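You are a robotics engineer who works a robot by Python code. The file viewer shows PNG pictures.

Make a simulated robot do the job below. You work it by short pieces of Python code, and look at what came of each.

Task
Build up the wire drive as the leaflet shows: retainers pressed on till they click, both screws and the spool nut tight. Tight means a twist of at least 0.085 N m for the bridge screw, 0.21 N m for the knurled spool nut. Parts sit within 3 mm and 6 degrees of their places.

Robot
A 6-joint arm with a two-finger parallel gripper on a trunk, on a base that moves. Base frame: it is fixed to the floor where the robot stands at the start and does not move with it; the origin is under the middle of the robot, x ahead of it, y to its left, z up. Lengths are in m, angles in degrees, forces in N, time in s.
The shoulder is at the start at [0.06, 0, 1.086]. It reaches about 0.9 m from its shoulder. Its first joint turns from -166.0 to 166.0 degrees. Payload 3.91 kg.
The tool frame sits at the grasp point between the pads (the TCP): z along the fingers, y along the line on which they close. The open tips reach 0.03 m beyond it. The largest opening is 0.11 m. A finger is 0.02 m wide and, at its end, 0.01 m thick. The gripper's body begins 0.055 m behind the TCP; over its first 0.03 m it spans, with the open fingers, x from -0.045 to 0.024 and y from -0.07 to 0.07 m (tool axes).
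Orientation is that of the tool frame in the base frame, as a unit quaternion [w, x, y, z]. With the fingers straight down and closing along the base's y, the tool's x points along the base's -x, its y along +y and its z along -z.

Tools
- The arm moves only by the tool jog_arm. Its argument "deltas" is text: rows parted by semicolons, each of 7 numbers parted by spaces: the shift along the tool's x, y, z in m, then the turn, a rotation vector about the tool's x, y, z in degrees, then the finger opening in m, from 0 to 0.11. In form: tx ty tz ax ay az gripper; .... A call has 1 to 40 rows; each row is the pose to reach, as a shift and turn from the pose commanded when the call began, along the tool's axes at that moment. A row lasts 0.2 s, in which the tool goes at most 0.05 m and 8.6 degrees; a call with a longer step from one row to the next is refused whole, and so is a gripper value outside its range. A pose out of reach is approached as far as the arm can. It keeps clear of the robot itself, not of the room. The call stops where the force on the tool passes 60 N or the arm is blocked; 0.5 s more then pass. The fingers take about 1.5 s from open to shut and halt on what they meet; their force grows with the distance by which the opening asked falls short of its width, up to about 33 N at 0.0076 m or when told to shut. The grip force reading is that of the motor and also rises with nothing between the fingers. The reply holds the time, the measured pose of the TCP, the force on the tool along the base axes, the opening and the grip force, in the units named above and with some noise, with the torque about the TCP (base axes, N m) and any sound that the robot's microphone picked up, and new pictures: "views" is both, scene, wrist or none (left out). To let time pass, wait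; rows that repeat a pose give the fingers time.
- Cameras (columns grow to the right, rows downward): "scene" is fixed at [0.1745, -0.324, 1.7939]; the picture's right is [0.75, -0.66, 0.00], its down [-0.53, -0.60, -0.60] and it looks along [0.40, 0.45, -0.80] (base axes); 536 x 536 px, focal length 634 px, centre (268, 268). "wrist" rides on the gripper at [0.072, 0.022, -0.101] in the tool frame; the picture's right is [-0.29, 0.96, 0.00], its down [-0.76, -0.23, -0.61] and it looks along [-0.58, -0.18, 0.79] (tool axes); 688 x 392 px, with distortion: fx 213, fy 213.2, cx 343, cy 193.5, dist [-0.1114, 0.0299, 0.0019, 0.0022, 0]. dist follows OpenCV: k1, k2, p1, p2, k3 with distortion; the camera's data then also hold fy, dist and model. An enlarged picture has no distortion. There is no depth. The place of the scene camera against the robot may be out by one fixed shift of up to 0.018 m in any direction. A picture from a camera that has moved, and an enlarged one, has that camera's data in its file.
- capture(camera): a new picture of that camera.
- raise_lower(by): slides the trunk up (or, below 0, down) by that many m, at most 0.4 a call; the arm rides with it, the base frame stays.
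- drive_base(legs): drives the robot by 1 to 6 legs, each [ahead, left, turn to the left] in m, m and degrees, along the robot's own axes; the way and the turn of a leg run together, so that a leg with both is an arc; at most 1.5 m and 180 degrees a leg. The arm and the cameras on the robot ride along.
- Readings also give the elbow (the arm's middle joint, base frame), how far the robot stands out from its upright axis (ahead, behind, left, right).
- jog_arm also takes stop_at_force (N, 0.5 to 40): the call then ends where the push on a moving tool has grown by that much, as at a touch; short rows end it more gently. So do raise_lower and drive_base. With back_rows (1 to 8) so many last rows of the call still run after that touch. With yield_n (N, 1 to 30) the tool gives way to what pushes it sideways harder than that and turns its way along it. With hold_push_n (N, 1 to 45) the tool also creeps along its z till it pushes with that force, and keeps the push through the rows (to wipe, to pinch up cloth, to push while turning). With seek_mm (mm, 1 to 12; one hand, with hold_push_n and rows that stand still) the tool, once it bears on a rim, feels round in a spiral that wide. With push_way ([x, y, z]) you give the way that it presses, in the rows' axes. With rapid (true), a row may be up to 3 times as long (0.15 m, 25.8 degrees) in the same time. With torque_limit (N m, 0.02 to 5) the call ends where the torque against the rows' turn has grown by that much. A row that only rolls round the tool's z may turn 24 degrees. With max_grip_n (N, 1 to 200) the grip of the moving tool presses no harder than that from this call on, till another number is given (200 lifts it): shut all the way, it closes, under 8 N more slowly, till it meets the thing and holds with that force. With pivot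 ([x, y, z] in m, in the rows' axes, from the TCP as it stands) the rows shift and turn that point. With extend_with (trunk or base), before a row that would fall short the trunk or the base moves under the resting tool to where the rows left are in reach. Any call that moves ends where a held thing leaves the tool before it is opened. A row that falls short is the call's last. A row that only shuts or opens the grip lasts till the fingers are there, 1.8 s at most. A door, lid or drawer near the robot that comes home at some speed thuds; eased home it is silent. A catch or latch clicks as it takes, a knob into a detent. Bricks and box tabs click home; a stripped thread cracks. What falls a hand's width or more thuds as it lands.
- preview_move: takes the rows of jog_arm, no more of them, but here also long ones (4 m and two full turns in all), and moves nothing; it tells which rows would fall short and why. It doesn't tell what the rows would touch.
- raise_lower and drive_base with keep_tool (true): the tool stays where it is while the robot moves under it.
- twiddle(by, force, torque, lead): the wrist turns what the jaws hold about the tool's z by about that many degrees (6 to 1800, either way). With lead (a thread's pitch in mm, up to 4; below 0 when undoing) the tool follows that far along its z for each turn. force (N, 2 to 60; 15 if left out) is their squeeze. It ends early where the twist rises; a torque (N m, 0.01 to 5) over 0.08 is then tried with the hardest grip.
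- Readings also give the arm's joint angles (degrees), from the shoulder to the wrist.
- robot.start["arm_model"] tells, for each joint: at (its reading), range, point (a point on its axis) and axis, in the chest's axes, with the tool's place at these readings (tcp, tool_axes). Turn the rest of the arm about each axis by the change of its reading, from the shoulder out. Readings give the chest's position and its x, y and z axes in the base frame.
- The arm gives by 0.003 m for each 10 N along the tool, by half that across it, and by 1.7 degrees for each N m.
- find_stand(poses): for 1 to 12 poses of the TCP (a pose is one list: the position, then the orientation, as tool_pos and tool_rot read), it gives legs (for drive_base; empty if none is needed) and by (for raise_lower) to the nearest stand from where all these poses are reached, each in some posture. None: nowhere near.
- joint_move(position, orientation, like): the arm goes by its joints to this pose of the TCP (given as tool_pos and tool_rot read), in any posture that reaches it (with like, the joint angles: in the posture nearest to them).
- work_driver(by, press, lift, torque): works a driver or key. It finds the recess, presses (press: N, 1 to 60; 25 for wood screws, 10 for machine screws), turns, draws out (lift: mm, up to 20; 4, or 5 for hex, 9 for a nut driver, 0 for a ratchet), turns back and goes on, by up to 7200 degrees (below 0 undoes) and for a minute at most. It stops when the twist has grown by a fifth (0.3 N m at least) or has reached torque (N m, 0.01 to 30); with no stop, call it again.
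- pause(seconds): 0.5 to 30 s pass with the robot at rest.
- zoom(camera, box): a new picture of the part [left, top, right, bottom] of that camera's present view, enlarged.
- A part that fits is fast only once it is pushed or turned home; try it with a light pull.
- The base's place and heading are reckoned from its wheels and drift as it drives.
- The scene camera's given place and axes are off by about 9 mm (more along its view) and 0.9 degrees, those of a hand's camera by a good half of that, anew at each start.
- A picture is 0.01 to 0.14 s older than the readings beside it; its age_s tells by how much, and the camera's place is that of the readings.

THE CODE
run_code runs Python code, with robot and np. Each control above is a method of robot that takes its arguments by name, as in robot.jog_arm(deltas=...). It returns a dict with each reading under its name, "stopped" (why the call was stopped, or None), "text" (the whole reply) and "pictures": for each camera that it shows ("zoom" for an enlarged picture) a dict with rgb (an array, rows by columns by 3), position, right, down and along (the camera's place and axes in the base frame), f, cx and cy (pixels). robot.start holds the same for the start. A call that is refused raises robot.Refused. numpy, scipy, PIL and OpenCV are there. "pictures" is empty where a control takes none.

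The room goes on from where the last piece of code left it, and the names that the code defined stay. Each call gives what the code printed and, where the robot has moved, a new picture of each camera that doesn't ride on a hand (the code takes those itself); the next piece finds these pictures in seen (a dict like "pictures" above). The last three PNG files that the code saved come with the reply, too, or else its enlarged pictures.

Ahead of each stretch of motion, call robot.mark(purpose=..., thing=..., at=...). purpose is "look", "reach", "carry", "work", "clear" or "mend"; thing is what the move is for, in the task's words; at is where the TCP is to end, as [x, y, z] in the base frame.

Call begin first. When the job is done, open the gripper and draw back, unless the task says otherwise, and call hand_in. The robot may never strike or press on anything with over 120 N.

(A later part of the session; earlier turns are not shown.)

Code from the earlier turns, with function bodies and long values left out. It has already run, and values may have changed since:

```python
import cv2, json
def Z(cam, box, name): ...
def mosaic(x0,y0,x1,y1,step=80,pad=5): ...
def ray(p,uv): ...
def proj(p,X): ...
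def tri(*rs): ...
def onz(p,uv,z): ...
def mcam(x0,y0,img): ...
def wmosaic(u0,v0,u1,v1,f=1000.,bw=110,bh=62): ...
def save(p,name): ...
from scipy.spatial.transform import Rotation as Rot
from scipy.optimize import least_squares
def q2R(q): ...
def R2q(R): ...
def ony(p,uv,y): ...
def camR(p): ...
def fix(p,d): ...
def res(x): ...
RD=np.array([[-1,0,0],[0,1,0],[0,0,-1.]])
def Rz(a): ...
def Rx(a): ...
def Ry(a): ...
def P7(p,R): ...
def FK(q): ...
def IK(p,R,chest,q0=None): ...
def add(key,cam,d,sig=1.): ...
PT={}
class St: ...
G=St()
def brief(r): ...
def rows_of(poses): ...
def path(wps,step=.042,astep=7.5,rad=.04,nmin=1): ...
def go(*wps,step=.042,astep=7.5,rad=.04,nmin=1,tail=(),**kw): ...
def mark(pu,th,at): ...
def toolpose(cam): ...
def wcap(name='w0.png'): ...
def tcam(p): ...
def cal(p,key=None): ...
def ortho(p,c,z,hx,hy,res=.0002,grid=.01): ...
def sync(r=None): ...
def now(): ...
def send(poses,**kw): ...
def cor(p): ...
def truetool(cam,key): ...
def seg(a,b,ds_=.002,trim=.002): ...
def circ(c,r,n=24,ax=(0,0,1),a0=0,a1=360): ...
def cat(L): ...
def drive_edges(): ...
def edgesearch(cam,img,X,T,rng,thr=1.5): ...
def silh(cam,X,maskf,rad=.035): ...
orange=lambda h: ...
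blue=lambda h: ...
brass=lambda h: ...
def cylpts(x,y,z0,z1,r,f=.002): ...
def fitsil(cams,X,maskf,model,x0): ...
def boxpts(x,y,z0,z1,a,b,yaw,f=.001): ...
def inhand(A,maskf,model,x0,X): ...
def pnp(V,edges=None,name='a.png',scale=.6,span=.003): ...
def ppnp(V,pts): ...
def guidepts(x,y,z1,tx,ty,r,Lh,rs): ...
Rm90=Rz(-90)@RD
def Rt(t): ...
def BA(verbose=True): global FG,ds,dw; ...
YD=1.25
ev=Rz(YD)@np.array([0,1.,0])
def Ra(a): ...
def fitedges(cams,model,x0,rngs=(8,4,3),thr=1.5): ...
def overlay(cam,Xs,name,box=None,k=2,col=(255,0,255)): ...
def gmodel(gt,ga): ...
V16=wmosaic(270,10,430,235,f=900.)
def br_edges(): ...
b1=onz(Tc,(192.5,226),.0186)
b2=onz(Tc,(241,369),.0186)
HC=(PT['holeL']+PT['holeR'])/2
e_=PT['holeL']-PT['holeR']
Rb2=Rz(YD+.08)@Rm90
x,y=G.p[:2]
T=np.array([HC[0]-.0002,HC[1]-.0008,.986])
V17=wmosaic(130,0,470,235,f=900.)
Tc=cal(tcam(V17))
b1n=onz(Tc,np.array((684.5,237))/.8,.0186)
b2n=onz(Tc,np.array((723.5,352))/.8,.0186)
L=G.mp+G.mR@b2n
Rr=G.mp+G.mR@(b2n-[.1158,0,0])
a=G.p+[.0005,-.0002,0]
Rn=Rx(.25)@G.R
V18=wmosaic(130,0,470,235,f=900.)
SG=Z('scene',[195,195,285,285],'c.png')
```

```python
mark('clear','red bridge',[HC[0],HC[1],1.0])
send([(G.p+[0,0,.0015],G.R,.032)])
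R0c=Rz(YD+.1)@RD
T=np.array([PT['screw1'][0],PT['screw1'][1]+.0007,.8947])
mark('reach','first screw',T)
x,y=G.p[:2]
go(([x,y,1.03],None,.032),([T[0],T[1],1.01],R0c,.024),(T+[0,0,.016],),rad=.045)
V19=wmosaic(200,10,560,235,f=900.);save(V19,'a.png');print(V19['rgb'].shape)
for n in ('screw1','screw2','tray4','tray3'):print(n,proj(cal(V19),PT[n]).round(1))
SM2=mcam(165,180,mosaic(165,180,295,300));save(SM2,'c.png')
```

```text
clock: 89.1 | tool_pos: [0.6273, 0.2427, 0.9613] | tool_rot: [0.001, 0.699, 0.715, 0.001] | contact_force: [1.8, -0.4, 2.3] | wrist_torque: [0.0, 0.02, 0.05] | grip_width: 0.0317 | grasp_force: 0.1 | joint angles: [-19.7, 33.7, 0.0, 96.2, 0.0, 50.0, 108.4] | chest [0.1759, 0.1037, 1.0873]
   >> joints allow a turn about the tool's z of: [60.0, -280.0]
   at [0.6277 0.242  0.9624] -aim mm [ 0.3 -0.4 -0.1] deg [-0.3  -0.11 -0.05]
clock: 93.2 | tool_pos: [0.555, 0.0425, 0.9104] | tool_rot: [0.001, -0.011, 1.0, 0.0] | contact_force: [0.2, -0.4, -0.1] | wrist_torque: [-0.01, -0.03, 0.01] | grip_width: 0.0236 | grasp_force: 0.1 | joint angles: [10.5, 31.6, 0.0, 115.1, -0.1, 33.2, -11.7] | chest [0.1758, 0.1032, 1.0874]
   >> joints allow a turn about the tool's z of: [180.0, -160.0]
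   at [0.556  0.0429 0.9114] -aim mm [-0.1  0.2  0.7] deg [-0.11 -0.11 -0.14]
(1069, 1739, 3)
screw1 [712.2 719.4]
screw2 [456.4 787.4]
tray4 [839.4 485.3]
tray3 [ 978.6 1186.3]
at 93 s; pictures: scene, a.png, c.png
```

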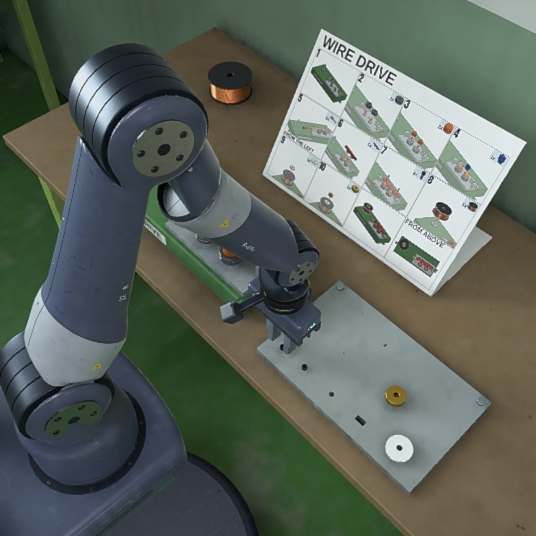

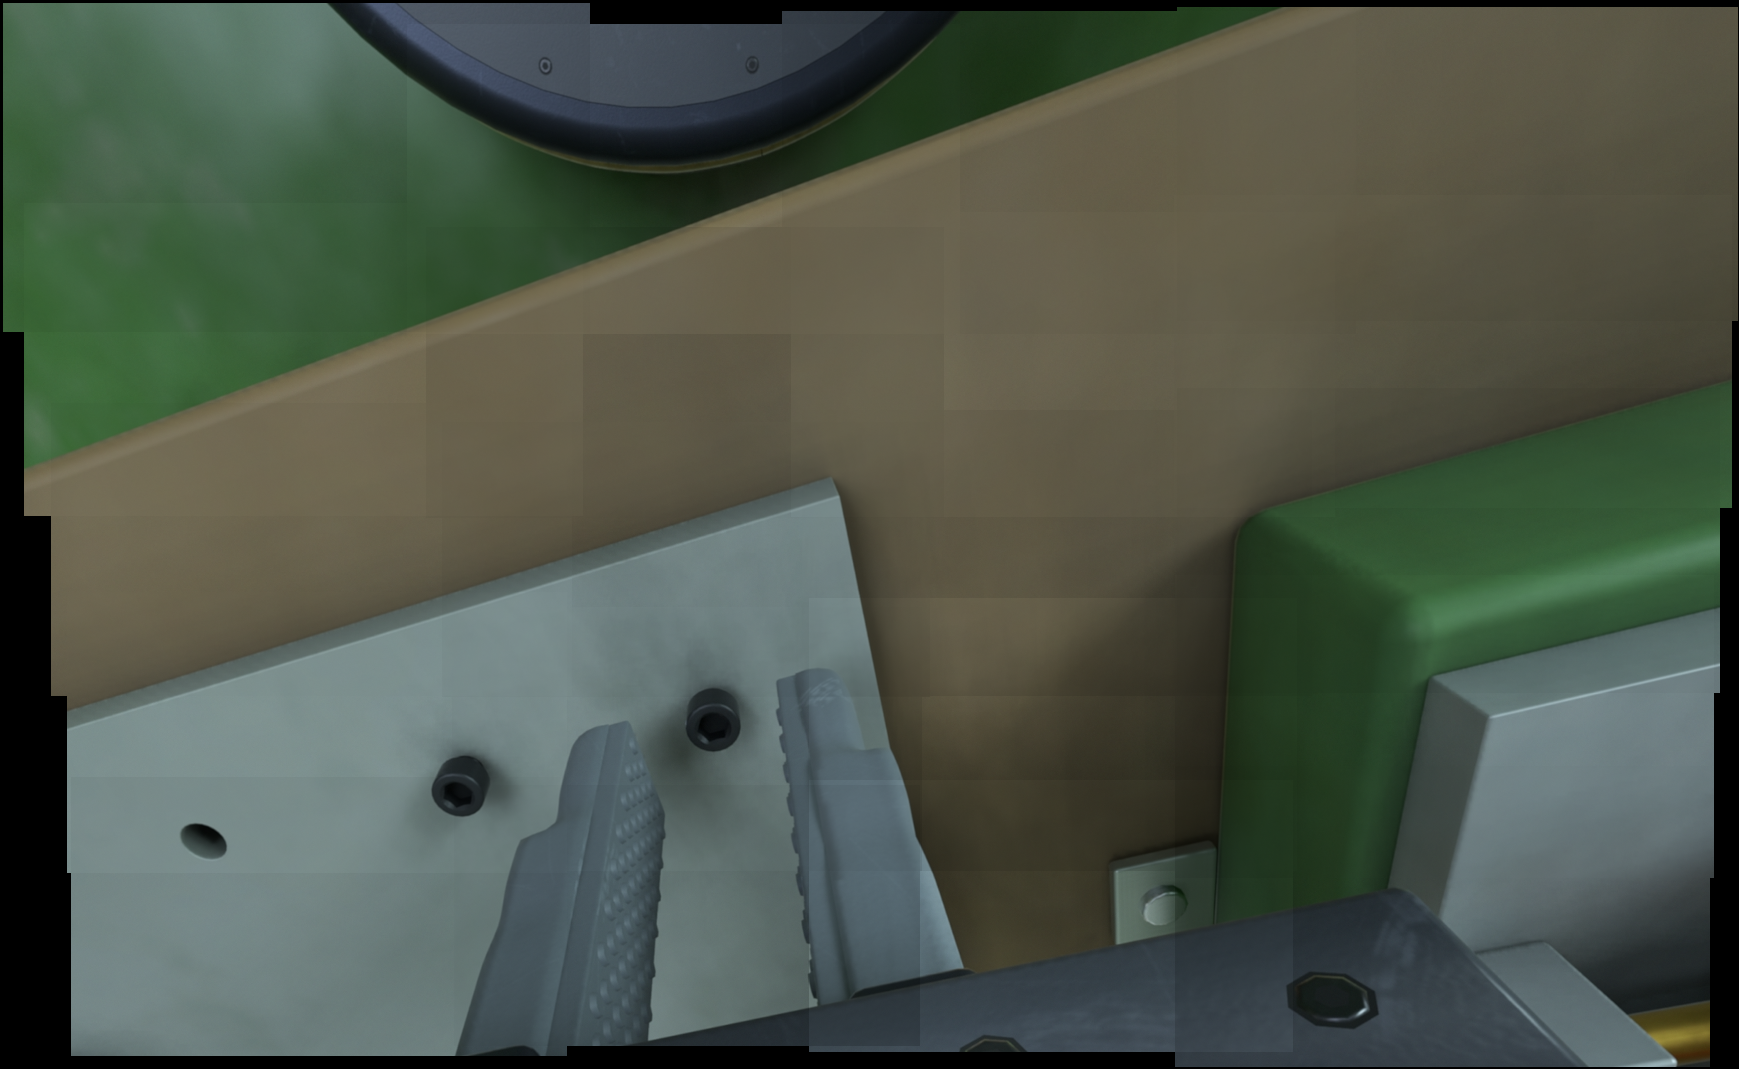

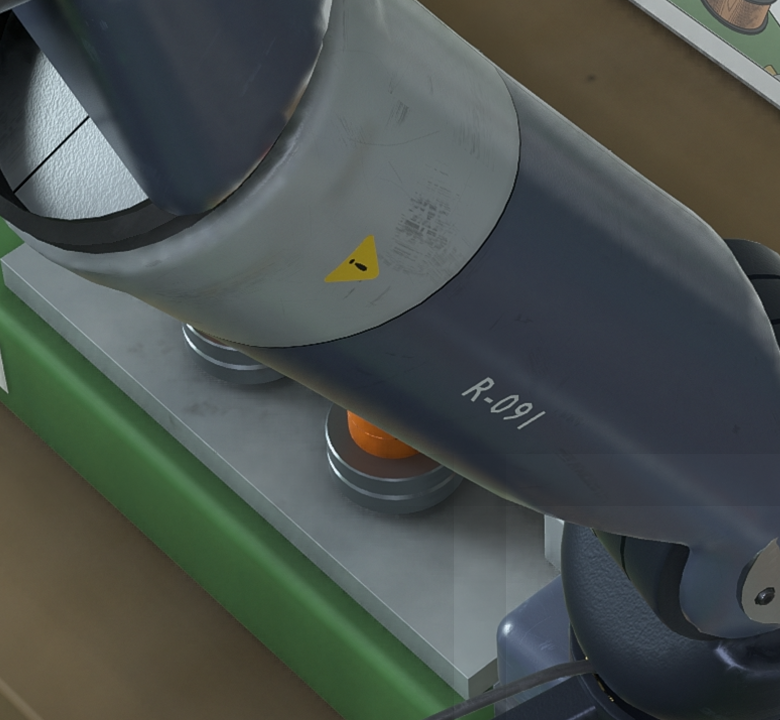

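```python
c19=ppnp(V19,dict(screw1=(713,727),screw2=(458,794.5),tray4=(840,495),plateFR=(1490,717)))
go((cor([PT['screw1'][0],PT['screw1'][1],.8947]),),step=.015,tail=[0.0])
V20=wmosaic(260,90,520,215,f=1200.);save(V20,'a.png');print(V20['rgb'].shape)
SG=Z('scene',[240,300,330,390],'c.png')
```

```text
ppnp res [ 0.   0.3  0.1 -0.  -0.2 -0.   0.1 -0.2] tcp [0.5546 0.0432 0.9111] -aim [-1.46  0.45  0.42] -reading [-1.4  0.2 -0.3]
clock: 94.5 | tool_pos: [0.5571, 0.0426, 0.8946] | tool_rot: [0.001, -0.011, 1.0, 0.0] | contact_force: [-0.3, -0.6, 0.1] | wrist_torque: [0.01, 0.01, 0.0] | grip_width: 0.0092 | grasp_force: 32.9 | joint angles: [10.5, 34.3, 0.0, 115.0, -0.2, 30.6, -11.7] | chest [0.1758, 0.1032, 1.0874]
   >> joints allow a turn about the tool's z of: [180.0, -160.0]
   at [0.5573 0.0427 0.8939] -aim mm [-0.2  1.1 -0.4] deg [-0.08  0.01 -0.05]
(774, 1591, 3)
at 95 s; pictures: scene, a.png, c.png
```

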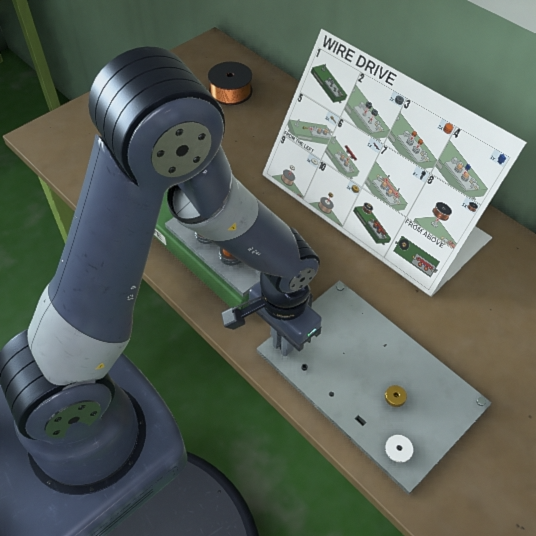

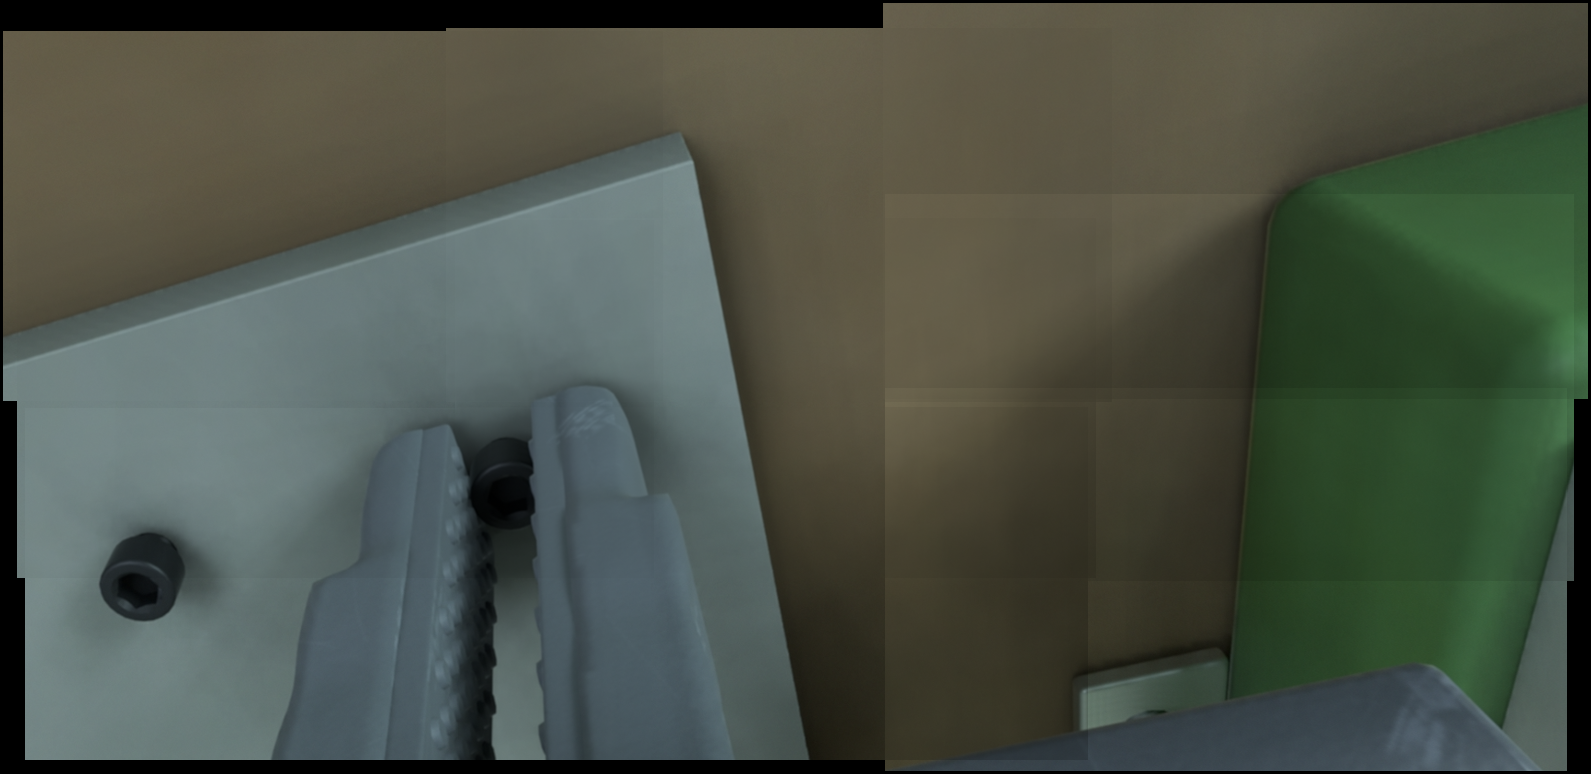

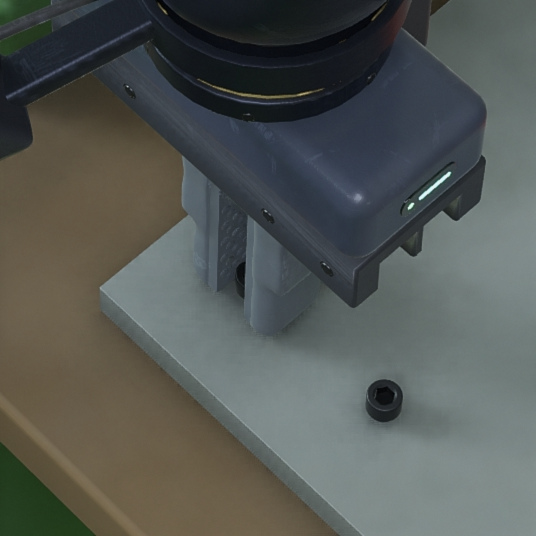

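```python
c20=ppnp(V20,dict(screw2=(138,591),tray4=(693,159)))
s1=onz(c20,(510,495),PT['screw1'][2]);ST=G.mR.T@(s1-G.mp);print('head top in tool',ST)
print('tray thick',least_squares(lambda t:proj(c20,PT['tray4']-[0,0,t[0]])-[681,131],[.009]).x)
T=np.array([PT['holeL'][0]+.0003,PT['holeL'][1]-.0007,.999])
mark('carry','first screw',[*PT['holeL'][:2],.98])
x,y=G.p[:2]
go(([x,y,1.02],),([T[0],T[1],1.05],),(T,),rad=.045)
V21=wmosaic(150,30,600,235,f=900.);c21=pnp(V21,scale=.6)
A=Z('wrist',[295,125,410,190],'b.png')
SG=Z('scene',[170,160,260,250],'c.png')
```

```text
ppnp res [-0.7 -0.7  0.6  0.6] tcp [0.5564 0.0426 0.8956] -aim [-1.11  1.    1.35] -reading [-0.9 -0.1  1.7]
head top in tool [ 0.0003 -0.0001  0.024 ]
tray thick [0.0119]
clock: 97.9 | tool_pos: [0.6246, 0.3, 0.9988] | tool_rot: [0.001, -0.011, 1.0, 0.0] | contact_force: [0.8, -1.0, -0.2] | wrist_torque: [-0.01, -0.03, -0.02] | grip_width: 0.0091 | grasp_force: 33.0 | joint angles: [-27.0, 32.4, 0.0, 90.2, -0.1, 57.3, 25.8] | chest [0.1759, 0.1038, 1.0874]
   >> joints allow a turn about the tool's z of: [140.0, -190.0]
   at [0.6256 0.3007 0.9987] -aim mm [-0.5  0.  -0.3] deg [-0.04 -0.11 -0.11]
pnp inliers 230 / 254 rms 0.35 tcp [0.6251 0.3004 0.9982] -aim [-1.06 -0.26 -0.79] rot-aim [-0.06 -0.1  -0.11] -reading [-0.5 -0.3 -0.4]
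at 98 s; pictures: scene, a.png, b.png, c.png
```

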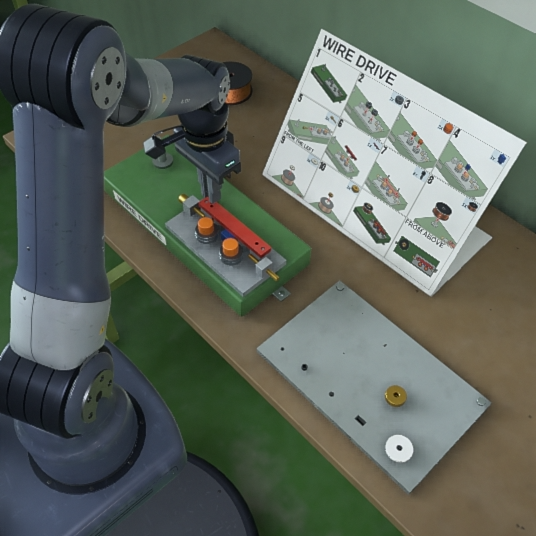

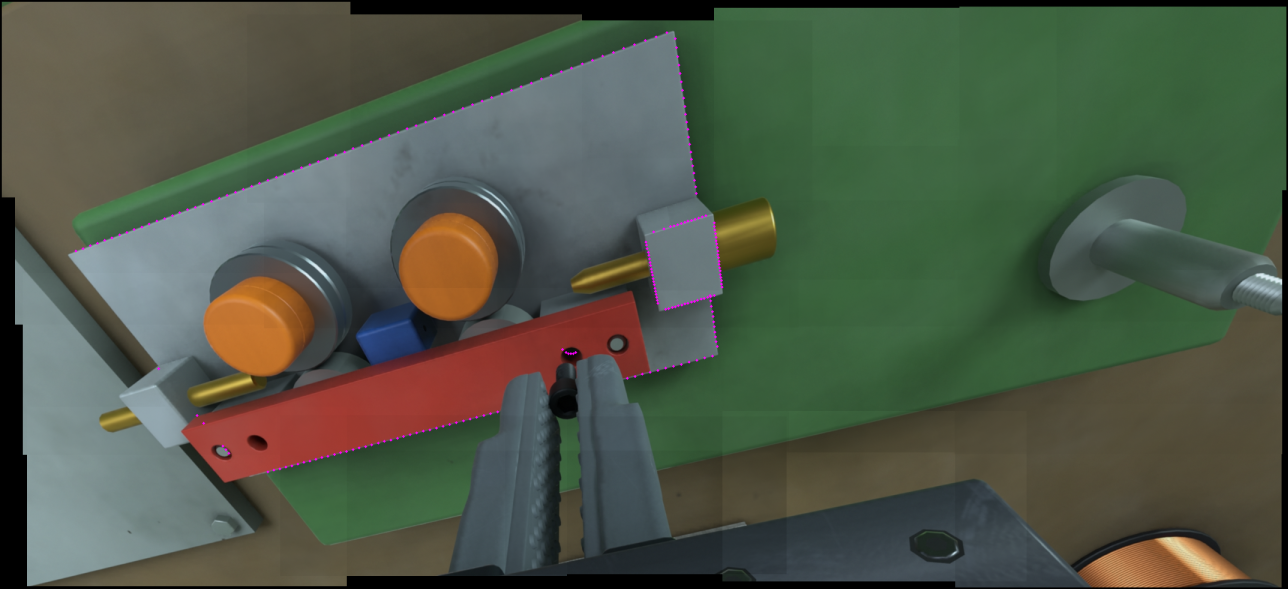

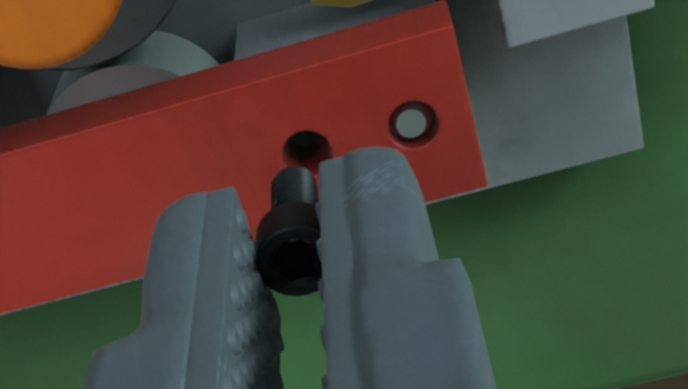

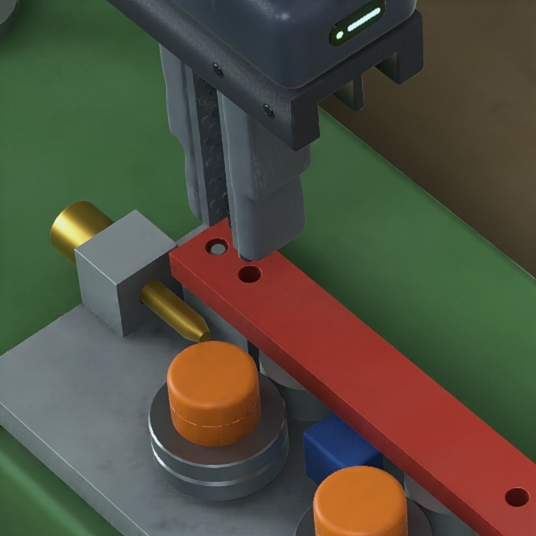

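```python
def withpose(c,V):
    q=dict(V);q.update({k:c[k] for k in('position','right','down','along')});return q
cA=withpose(c21,A)
ZB=.9443
x=fitedges([c21,cal(SG)],lambda x:cat([circ([x[0],x[1],x[4]],x[5]),circ([x[2],x[3],x[4]],x[5]),circ(np.array([x[0],x[1],x[4]])+ev*.015,x[5])]),[*PT['holeL'][:2],*PT['holeR'][:2],ZB,.0034],rngs=(5,3,3))
print((x[:2]-PT['holeL'][:2])*1000,(x[2:4]-PT['holeR'][:2])*1000)
def screwmodel(ST,L=.016):
    t=G.mp+G.mR@ST;a=G.mR[:,2]
    return [circ(t,.005,24,a)[0],circ(t+a*.006,.005,24,a)[0],circ(t+a*(.006+L-.0006),.003,16,a)[0],circ([*x[:2],x[4]],.0034)[0]]
B=dict(cA);B['rgb']=(255*(A['rgb']/255.)**.6).astype(np.uint8)
overlay(B,screwmodel(ST),'a.png',box=(210,110,400,320),k=4)
```

```text
edgefit [0.6256 0.3016 0.6283 0.1862 0.9446 0.0033] inl 126 / 137
[-0.2976  0.2121] [-0.0291  0.7686]
at 98 s; pictures: a.png
```

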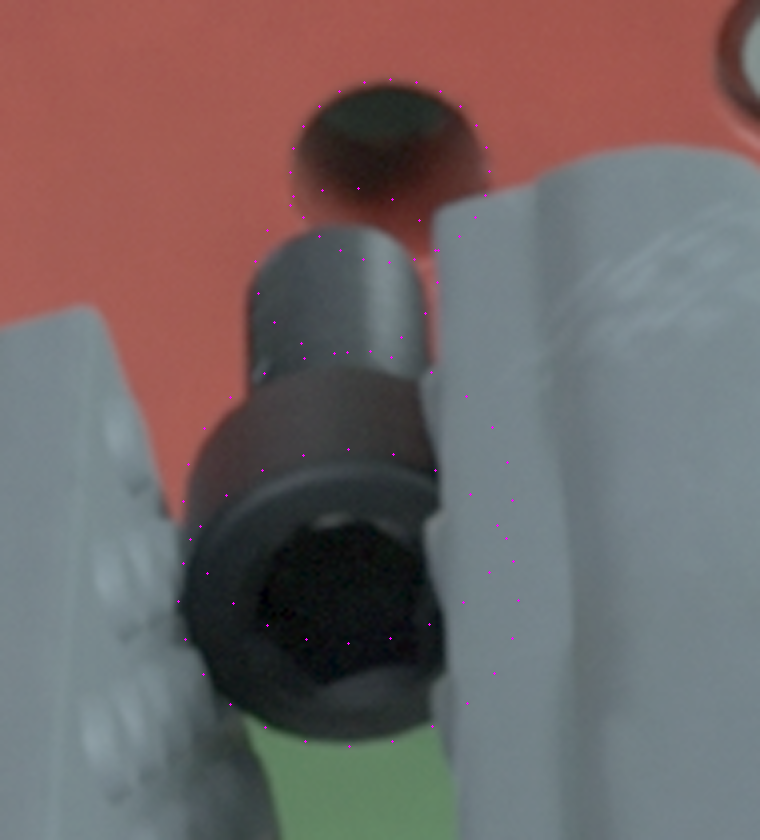

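```python
r=go((cor([.6256,.3018,.994]),),(cor([.6256,.3018,.9755]),),step=.003,rad=.001,stop_at_force=3.5)
V22=wmosaic(150,30,600,235,f=900.);c22=pnp(V22,scale=.6)
A=Z('wrist',[295,125,410,190],'b.png')
```

```text
clock: 100.3 | tool_pos: [0.6261, 0.302, 0.9781] | tool_rot: [0.001, -0.011, 1.0, -0.001] | contact_force: [0.0, -0.4, -0.6] | wrist_torque: [-0.02, -0.06, 0.0] | grip_width: 0.0088 | grasp_force: 32.9 | joint angles: [-27.1, 34.5, 0.0, 91.0, -0.2, 54.5, 25.9] | chest [0.176, 0.1038, 1.0873]
   >> joints allow a turn about the tool's z of: [140.0, -190.0]
   >> stopped in row 10: the force on the tool changed by as much as was asked; the commanded pose now lies on the row's line, as far along as the tool got
   STOPPED: stopped in row 10: the force on the tool changed by as much as was asked; the commanded pose now lies on the row's line, as far along as the tool got
   at [0.6264 0.3008 0.9792] -aim mm [-0.2 -1.3  2.9] deg [-0.18 -0.04 -0.1 ]
pnp inliers 196 / 227 rms 0.44 tcp [0.6259 0.3021 0.976 ] -aim [-0.57  1.35 -3.18] rot-aim [ 0.01  0.02 -0.  ] -reading [-0.6  1.4 -3.2]
at 100 s; pictures: scene, a.png, b.png
```

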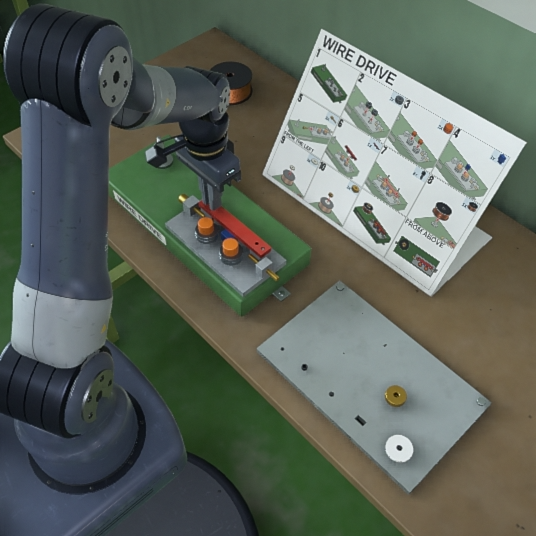

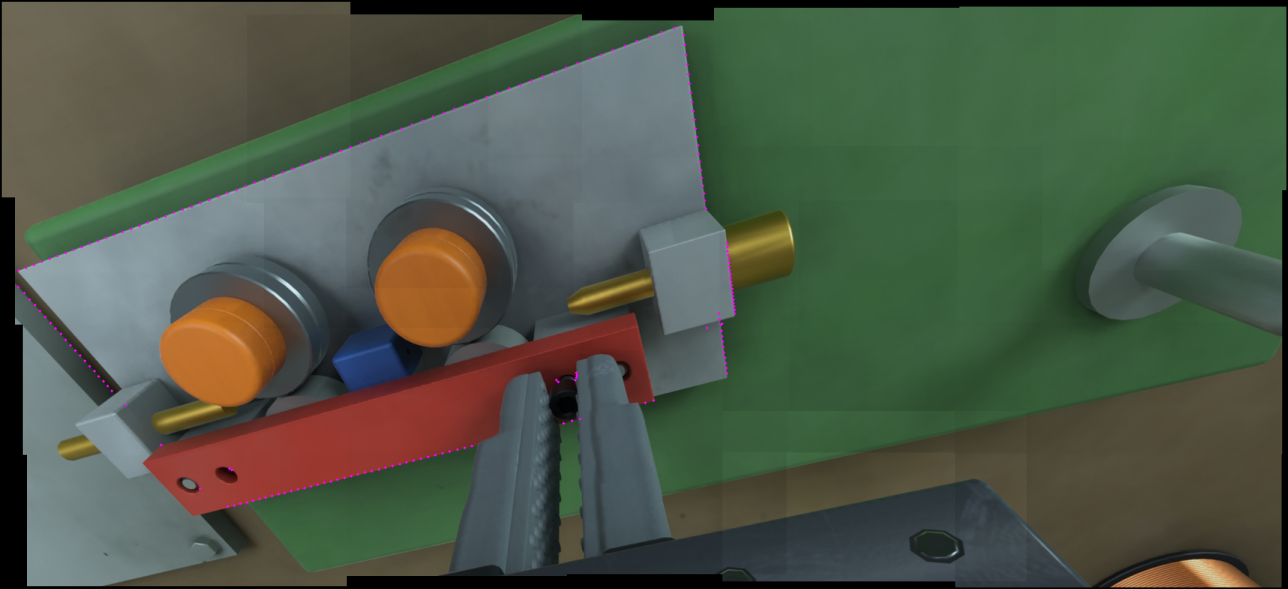

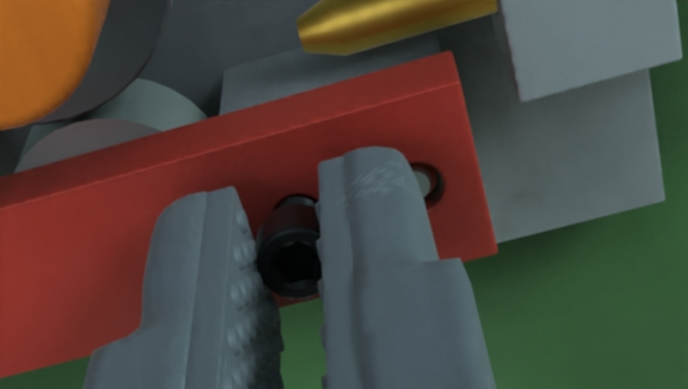

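```python
BRC=np.array([(.6256+.6283)/2,(.3016+.1862)/2,.9445]);BRe=np.array([.6256-.6283,.3016-.1862,0]);BRe/=np.linalg.norm(BRe);BRn=np.array([BRe[1],-BRe[0],0])
def brmodel(x):
    c=np.array(x[:3]);e=Rz(x[3]*1000)@np.array([0,1.,0]);n=np.array([e[1],-e[0],0]);w_,l_=x[4],x[5]
    def sg(a,b,k): t=(b-a)/np.linalg.norm(b-a);return a+np.linspace(.04,.96,k)[:,None]*(b-a),np.tile(t,(k,1))
    return cat([circ(c+e*v,.0033,16) for v in(-.0728,-.0579,.0579,.0728)]+[sg(c+e*l_+s*n*w_,c-e*l_+s*n*w_,50) for s in(1,-1)]+[sg(c+s*e*l_+n*w_,c+s*e*l_-n*w_,20) for s in(1,-1)])
BRX=fitedges([c21,cal(SG)],brmodel,[*BRC,.00125,.012,.081],rngs=(4,3,3))
def drive_edges():
    return cat([seg('plateFL','plateFR',.003),seg('plateFL','plateBL'),seg('plateFR','plateBR')]+[seg(a,b,.001) for a,b in[('inA','inB'),('inB','inC'),('inC','inD'),('inD','inA')]]+[brmodel(BRX)])
c22=pnp(V22,name=None)
mark('work','first screw',[.6256,.3018,.9745])
r=robot.twiddle(by=1800,force=15,torque=.15,lead=1.0);brief(r);G.last=r;sync();print(G.p)
V23=wmosaic(150,30,600,235,f=900.);c23=pnp(V23,scale=.6)
A=Z('wrist',[295,125,410,190],'b.png')
SG=Z('scene',[170,160,260,250],'c.png')
```

```text
edgefit [0.6271 0.244  0.9445 0.0013 0.012  0.0805] inl 302 / 331
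pnp inliers 347 / 359 rms 0.45 tcp [0.6258 0.3016 0.979 ] -aim [-0.59  0.86 -0.19] rot-aim [-0.01  0.    0.  ] -reading [-0.6  0.9 -0.2]
clock: 162.2 | tool_pos: [0.6252, 0.3015, 0.9752] | tool_rot: [0.0, 0.871, 0.492, 0.001] | contact_force: [-1.1, -0.1, 0.0] | wrist_torque: [0.04, -0.02, 0.01] | grip_width: 0.0167 | grasp_force: 0.1 | joint angles: [-27.0, 34.7, 0.0, 91.3, 0.2, 53.9, 147.9] | chest [0.1759, 0.1039, 1.0874]
   >> mean force: [-0.04, -0.31, -0.08]
   >> fingers rolled: 1740.0
   >> strokes: 11
[0.6244 0.3012 0.9766]
pnp inliers 189 / 236 rms 0.45 tcp [0.6264 0.3019 0.9767] -aim [2.01 0.67 0.11] rot-aim [ 0.02 -0.01  0.02] -reading [2.  0.7 0.1]
at 162 s; pictures: scene, a.png, b.png, c.png
```

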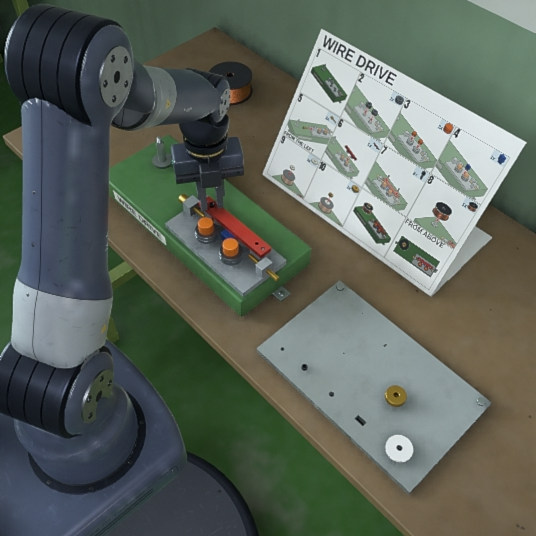

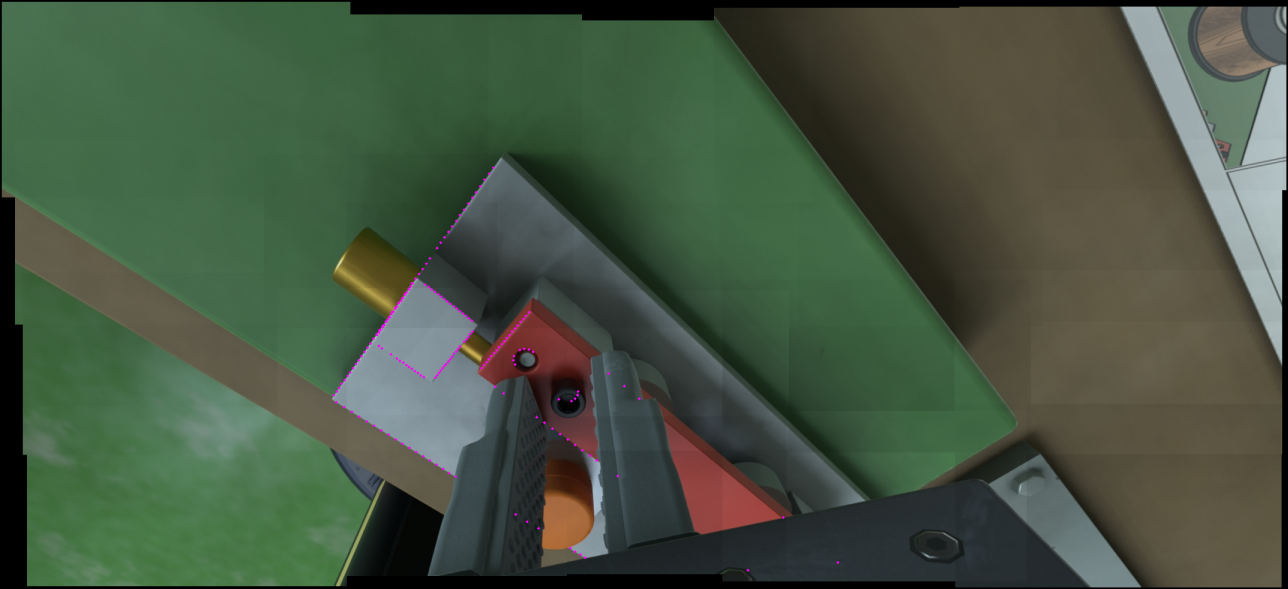

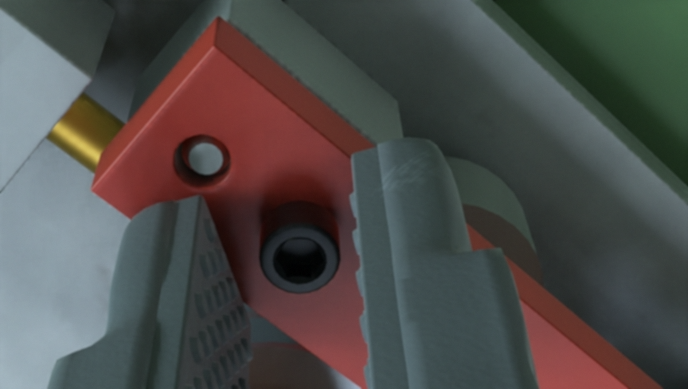

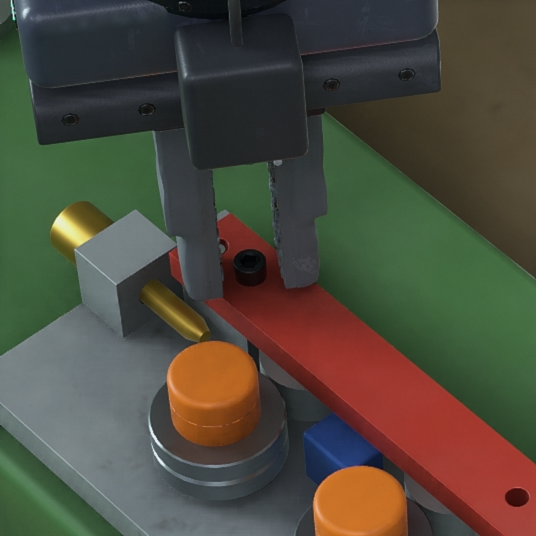

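```python
print(r['text']);print(r['stopped'])
def gam(c,g=.55):
    q=dict(c);q['rgb']=(255*(c['rgb']/255.)**g).astype(np.uint8);return q
cA=withpose(c23,A)
print(tri(ray(cA,(299.5,260)),ray(cal(SG),(249.5,262.5))))
print('dowel hole',onz(cA,(202,160.5),.9445), BRX[:3]+ev*.0728)
hl=np.array([.6257,.3016,.9445])
overlay(gam(cA),[circ(hl,.005)[0],circ(hl+[0,0,.006],.005)[0],circ(BRX[:3]+ev*.0728,.0034)[0]],'a.png',box=(160,110,400,320),k=3)
overlay(gam(cal(SG)),[circ(hl,.005)[0],circ(hl+[0,0,.006],.005)[0],circ(BRX[:3]+ev*.0728,.0034)[0]],'b.png',box=(200,225,300,305),k=7)
```

```text
clock: 162.2
tool_pos: [0.6252, 0.3015, 0.9752]
tool_rot: [0.0, 0.871, 0.492, 0.001]
contact_force: [-1.1, -0.1, 0.0]
mean force: [-0.04, -0.31, -0.08]
wrist_torque: [0.04, -0.02, 0.01]
grip_width: 0.0167
grasp_force: 0.1
joint angles: [-27.0, 34.7, 0.0, 91.3, 0.2, 53.9, 147.9]
elbow: [0.3972, 0.1853, 1.4034]
trunk travel left (down, up): [-0.526, 0.064]
robot x, y, heading: [0.1706, 0.1026, 0.2]
stands out: [0.531, 0.296, 0.296, 0.296]
chest position: [0.1759, 0.1039, 1.0874]
chest axes: [[1.0, -0.0005, -0.0006], [0.0005, 1.0, -0.0009], [0.0006, 0.0009, 1.0]]
fingers rolled: 1740.0
strokes: 11
None
(array([0.6256, 0.301 , 0.9503]), [0.0, 0.0])
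dowel hole [0.6254 0.3165 0.9445] [0.6255 0.3167 0.9445]
at 162 s; pictures: a.png, b.png
```

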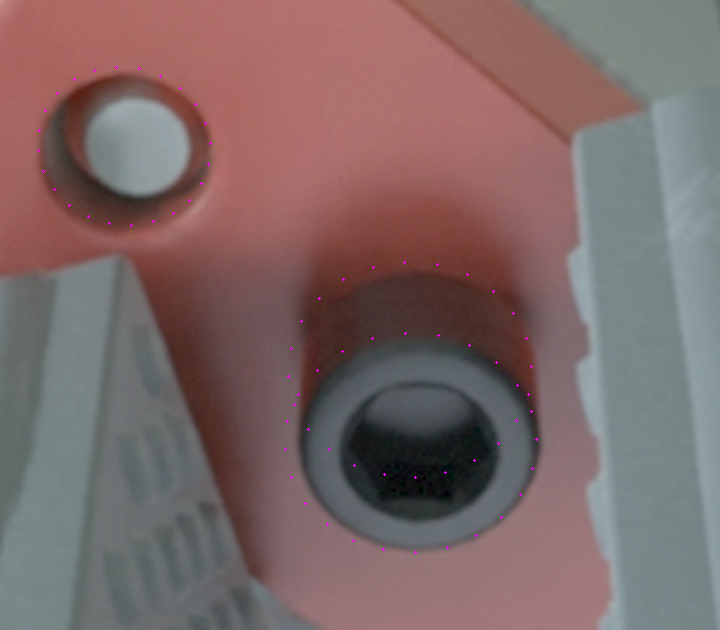

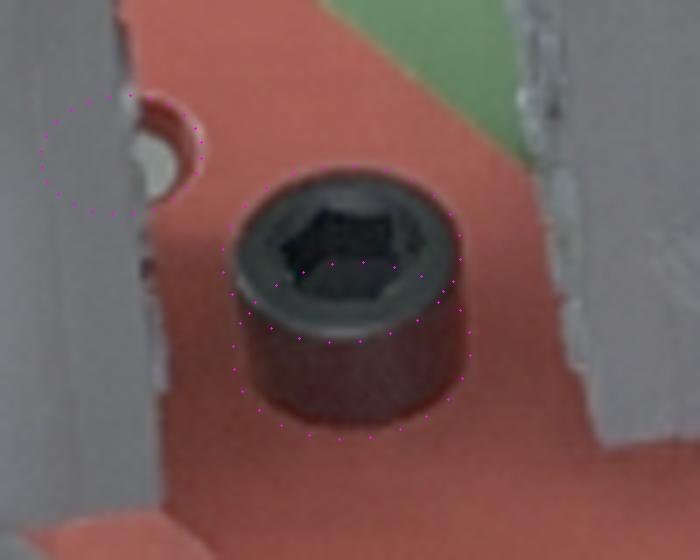

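```python
T=cor([.6256,.3013,.9738]);Rs=G.R
ps=[(G.p+(T-G.p)*i/4,Rs@Rz(-22.5*i),.017) for i in range(1,5)]
ps=path([(T,Rs@Rz(-90),.017)],astep=8.4)
ps+=[(T,ps[-1][1],0.0)]
r=send(ps,max_grip_n=200)
V=wmosaic(150,30,600,235,f=900.);c=pnp(V,name=None)
A0=gam(robot.zoom(camera='wrist',box=[295,125,410,190])['pictures']['zoom']);save(A0,'a.png')
Rs=G.R
r=send([(G.p,Rs@Rz(5*i),0.0) for i in range(1,20)],torque_limit=.16)
print('turned',Rot.from_matrix(Rs.T@G.mR).as_rotvec(degrees=True))
A1=gam(robot.zoom(camera='wrist',box=[295,125,410,190])['pictures']['zoom']);save(A1,'b.png')
```

```text
clock: 165.7 | tool_pos: [0.6242, 0.3017, 0.9739] | tool_rot: [0.001, 0.265, 0.964, 0.0] | contact_force: [1.4, 0.6, 4.8] | wrist_torque: [-0.01, -0.05, 0.01] | grip_width: 0.0084 | grasp_force: 32.9 | joint angles: [-27.1, 34.8, 0.0, 91.4, 0.0, 53.7, 57.7] | chest [0.1758, 0.104, 1.0874]
   >> joints allow a turn about the tool's z of: [110.0, -230.0]
   at [0.624  0.3009 0.9748] -aim mm [0.4 0.3 1.1] deg [0.05 0.06 0.46]
pnp inliers 225 / 265 rms 0.38 tcp [0.6248 0.3018 0.9747] -aim [1.18 1.16 1.03] rot-aim [0.02 0.05 0.45] -reading [ 0.7  0.9 -0. ]
clock: 169.8 | tool_pos: [0.6246, 0.3015, 0.9739] | tool_rot: [0.003, 0.61, 0.792, 0.001] | contact_force: [0.2, 0.9, -1.0] | wrist_torque: [0.0, -0.05, 0.02] | grip_width: 0.0087 | grasp_force: 33.3 | joint angles: [-27.1, 34.7, 0.0, 91.5, -0.2, 53.5, 102.4] | chest [0.176, 0.1039, 1.0873]
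   >> joints allow a turn about the tool's z of: [70.0, -270.0]
   >> stopped in row 10: the torque grew by the amount asked; the commanded pose is now the measured one
   STOPPED: stopped in row 10: the torque grew by the amount asked; the commanded pose is now the measured one
   at [0.6254 0.3021 0.9749] -aim mm [1.8 1.5 1.2] deg [-0.27 -0.21 50.99]
turned [-0.1594 -0.2403 44.0068]
at 170 s; pictures: scene, a.png, b.png
```

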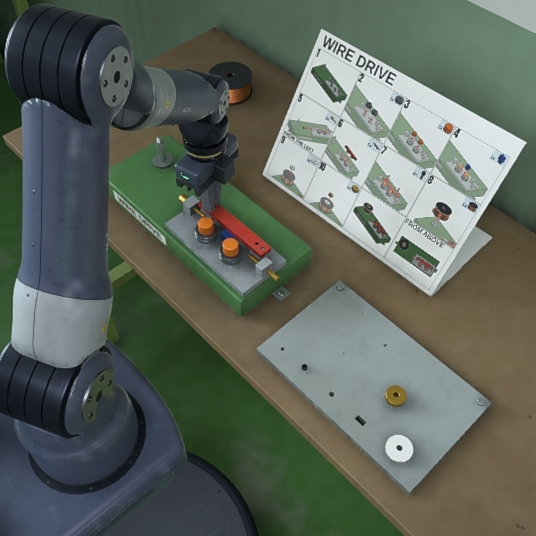

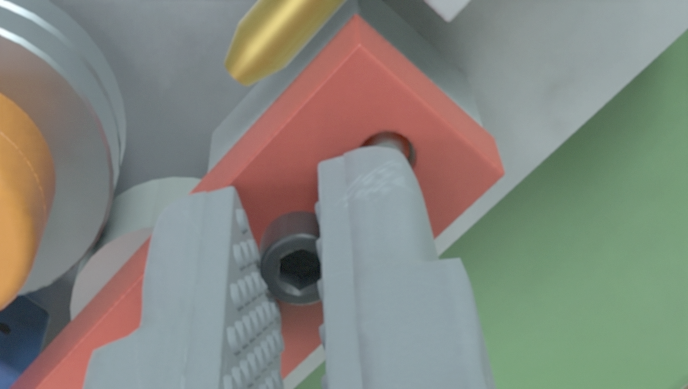

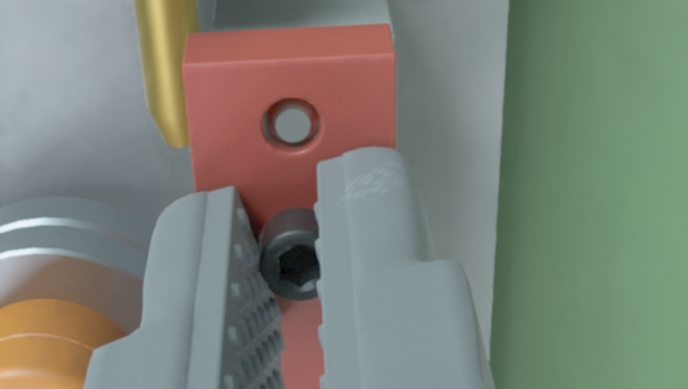

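```python
Rs=G.R
r=send([(G.p+[0,0,.0004],Rs@Rz(2*i),0.0) for i in range(1,21)],torque_limit=.16)
print('turned',Rot.from_matrix(Rs.T@G.mR).as_rotvec(degrees=True))
A2=gam(robot.zoom(camera='wrist',box=[295,125,410,190])['pictures']['zoom'])
save(np.hstack([cv2.resize(a['rgb'][195:315,240:340],None,fx=4,fy=4,interpolation=cv2.INTER_CUBIC) for a in(A0,A1,A2)]),'b.png')
```

```text
clock: 176.2 | tool_pos: [0.6246, 0.3015, 0.974] | tool_rot: [0.003, 0.844, 0.537, 0.004] | contact_force: [0.8, 0.6, -1.0] | wrist_torque: [0.04, -0.03, 0.09] | grip_width: 0.0083 | grasp_force: 32.9 | joint angles: [-27.2, 34.6, 0.0, 91.7, -0.3, 53.2, 142.5] | chest [0.176, 0.1039, 1.0874]
   >> joints allow a turn about the tool's z of: [30.0, -310.0]
   at [0.6239 0.3018 0.9752] -aim mm [-1.5 -0.3 -0.1] deg [ 0.05 -0.2  -0.04]
turned [-0.1994  0.0642 40.0441]
at 176 s; pictures: scene, b.png
```

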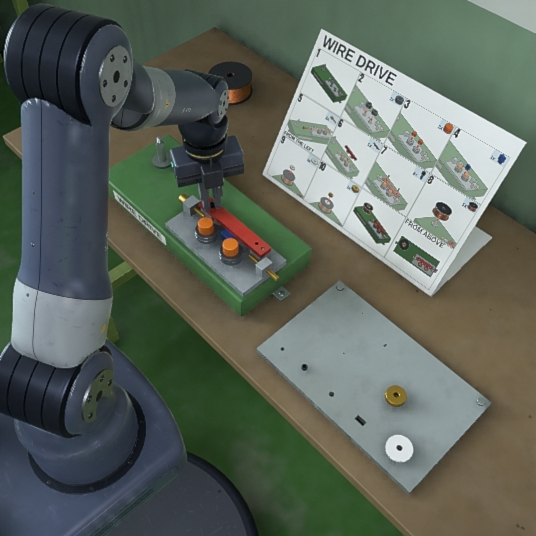

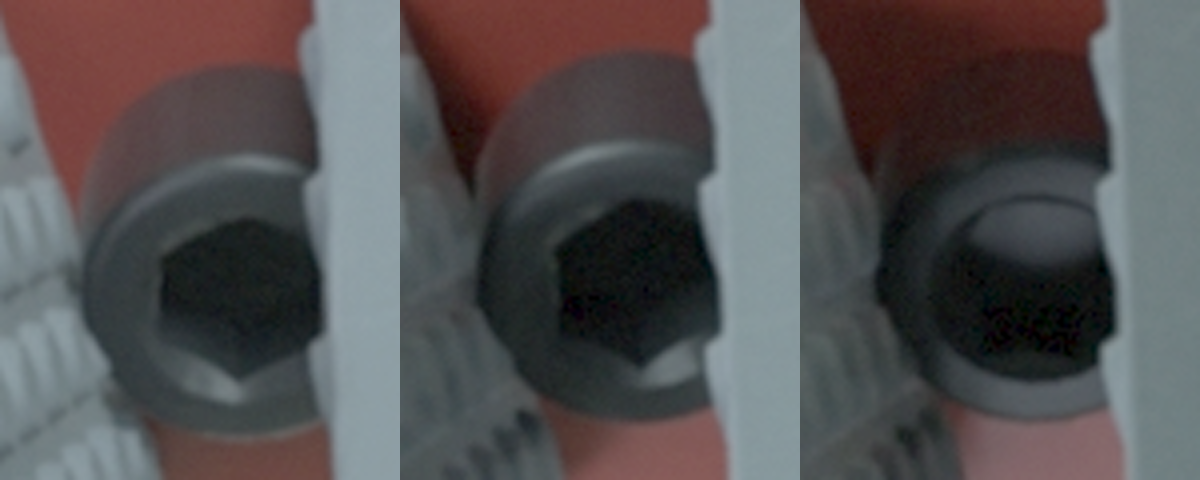

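```python
r=robot.twiddle(by=60,force=33,torque=.12,lead=0.2);brief(r);print(r['stopped']);G.last=r;sync();print(G.p)
V=wmosaic(150,30,600,235,f=900.);c=pnp(V,name=None)
A3=gam(robot.zoom(camera='wrist',box=[295,125,410,190])['pictures']['zoom']);save(A3,'a.png')
SGb=robot.zoom(camera='scene',box=[170,160,260,250])['pictures']['zoom']
save(np.hstack([cv2.resize(gam(a)['rgb'][225:305,210:290],None,fx=6,fy=6,interpolation=cv2.INTER_CUBIC) for a in(SG,SGb)]),'b.png')
```

```text
clock: 184.8 | tool_pos: [0.6257, 0.3018, 0.9741] | tool_rot: [0.003, 0.51, 0.86, 0.001] | contact_force: [-0.3, -0.7, 0.1] | wrist_torque: [0.0, -0.01, 0.0] | grip_width: 0.0157 | grasp_force: 0.0 | joint angles: [-27.1, 34.7, 0.0, 91.5, -0.1, 53.4, 88.5] | chest [0.1759, 0.1039, 1.0874]
   >> mean force: [-0.54, 0.25, -0.65]
   >> fingers rolled: 1.0
   >> strokes: 2
   >> stopped: the twist at the wrist rose to the torque asked for
the twist at the wrist rose to the torque asked for
[0.6258 0.3017 0.9747]
pnp inliers 190 / 225 rms 0.45 tcp [0.6256 0.302  0.9756] -aim [-0.2   0.31  0.92] rot-aim [-0.01  0.01 -0.04] -reading [-0.2  0.3  0.9]
at 185 s; pictures: scene, a.png, b.png
```

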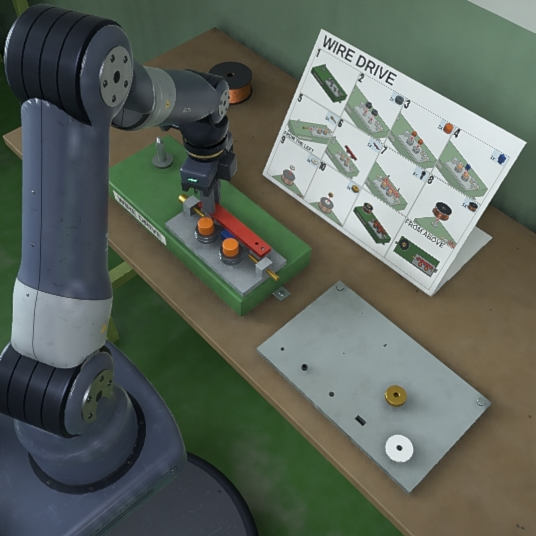

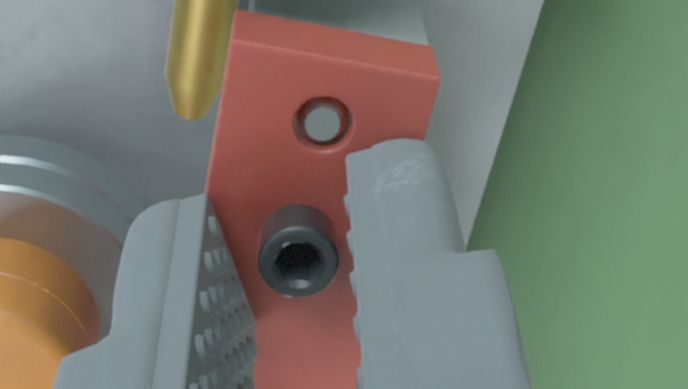

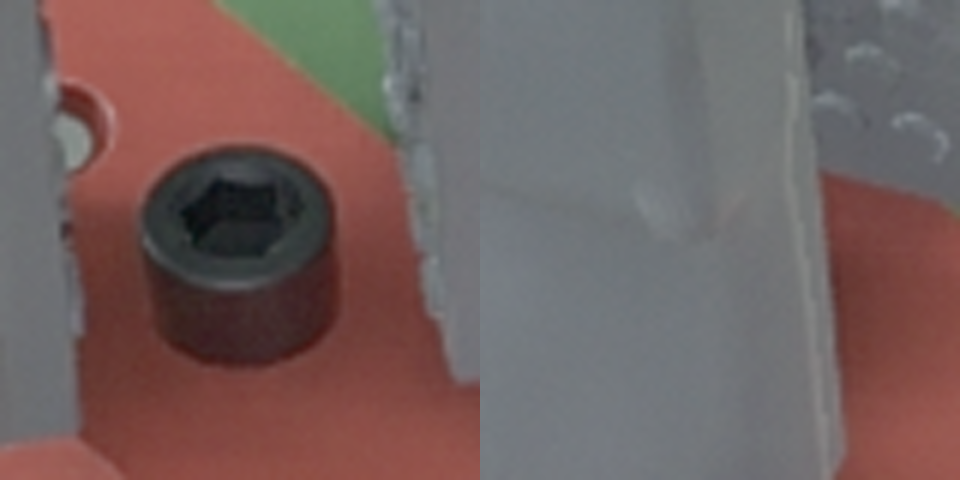

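```python
T=np.array([PT['screw2'][0]+.0003,PT['screw2'][1]+.0003,.8960])
mark('reach','second screw',T)
x,y=G.p[:2]
go(([x,y,1.045],None,.022),([T[0],T[1],1.015],R0c,.022),(T+[0,0,.015],),rad=.045)
V24=wmosaic(260,90,520,215,f=1200.);save(V24,'a.png');print(V24['rgb'].shape)
for n in ('screw2','tray4','plateFR'):print(n,proj(cal(V24),PT[n]).round(1))
```

```text
clock: 188.7 | tool_pos: [0.5566, -0.0081, 0.9101] | tool_rot: [0.002, -0.013, 1.0, 0.001] | contact_force: [-0.6, 0.1, -0.2] | wrist_torque: [0.0, 0.0, -0.04] | grip_width: 0.0216 | grasp_force: 0.1 | joint angles: [19.0, 32.8, 0.0, 112.4, 0.1, 34.6, -20.5] | chest [0.1752, 0.1017, 1.0854]
   >> joints allow a turn about the tool's z of: [190.0, -150.0]
   at [ 0.557  -0.0082  0.9105] -aim mm [-0.4 -0.7 -0.5] deg [ 0.01 -0.25  0.09]
(774, 1591, 3)
screw2 [514.2 438.9]
tray4 [1125.2   -6.6]
plateFR [2210.2  276.5]
at 189 s; pictures: scene, a.png
```

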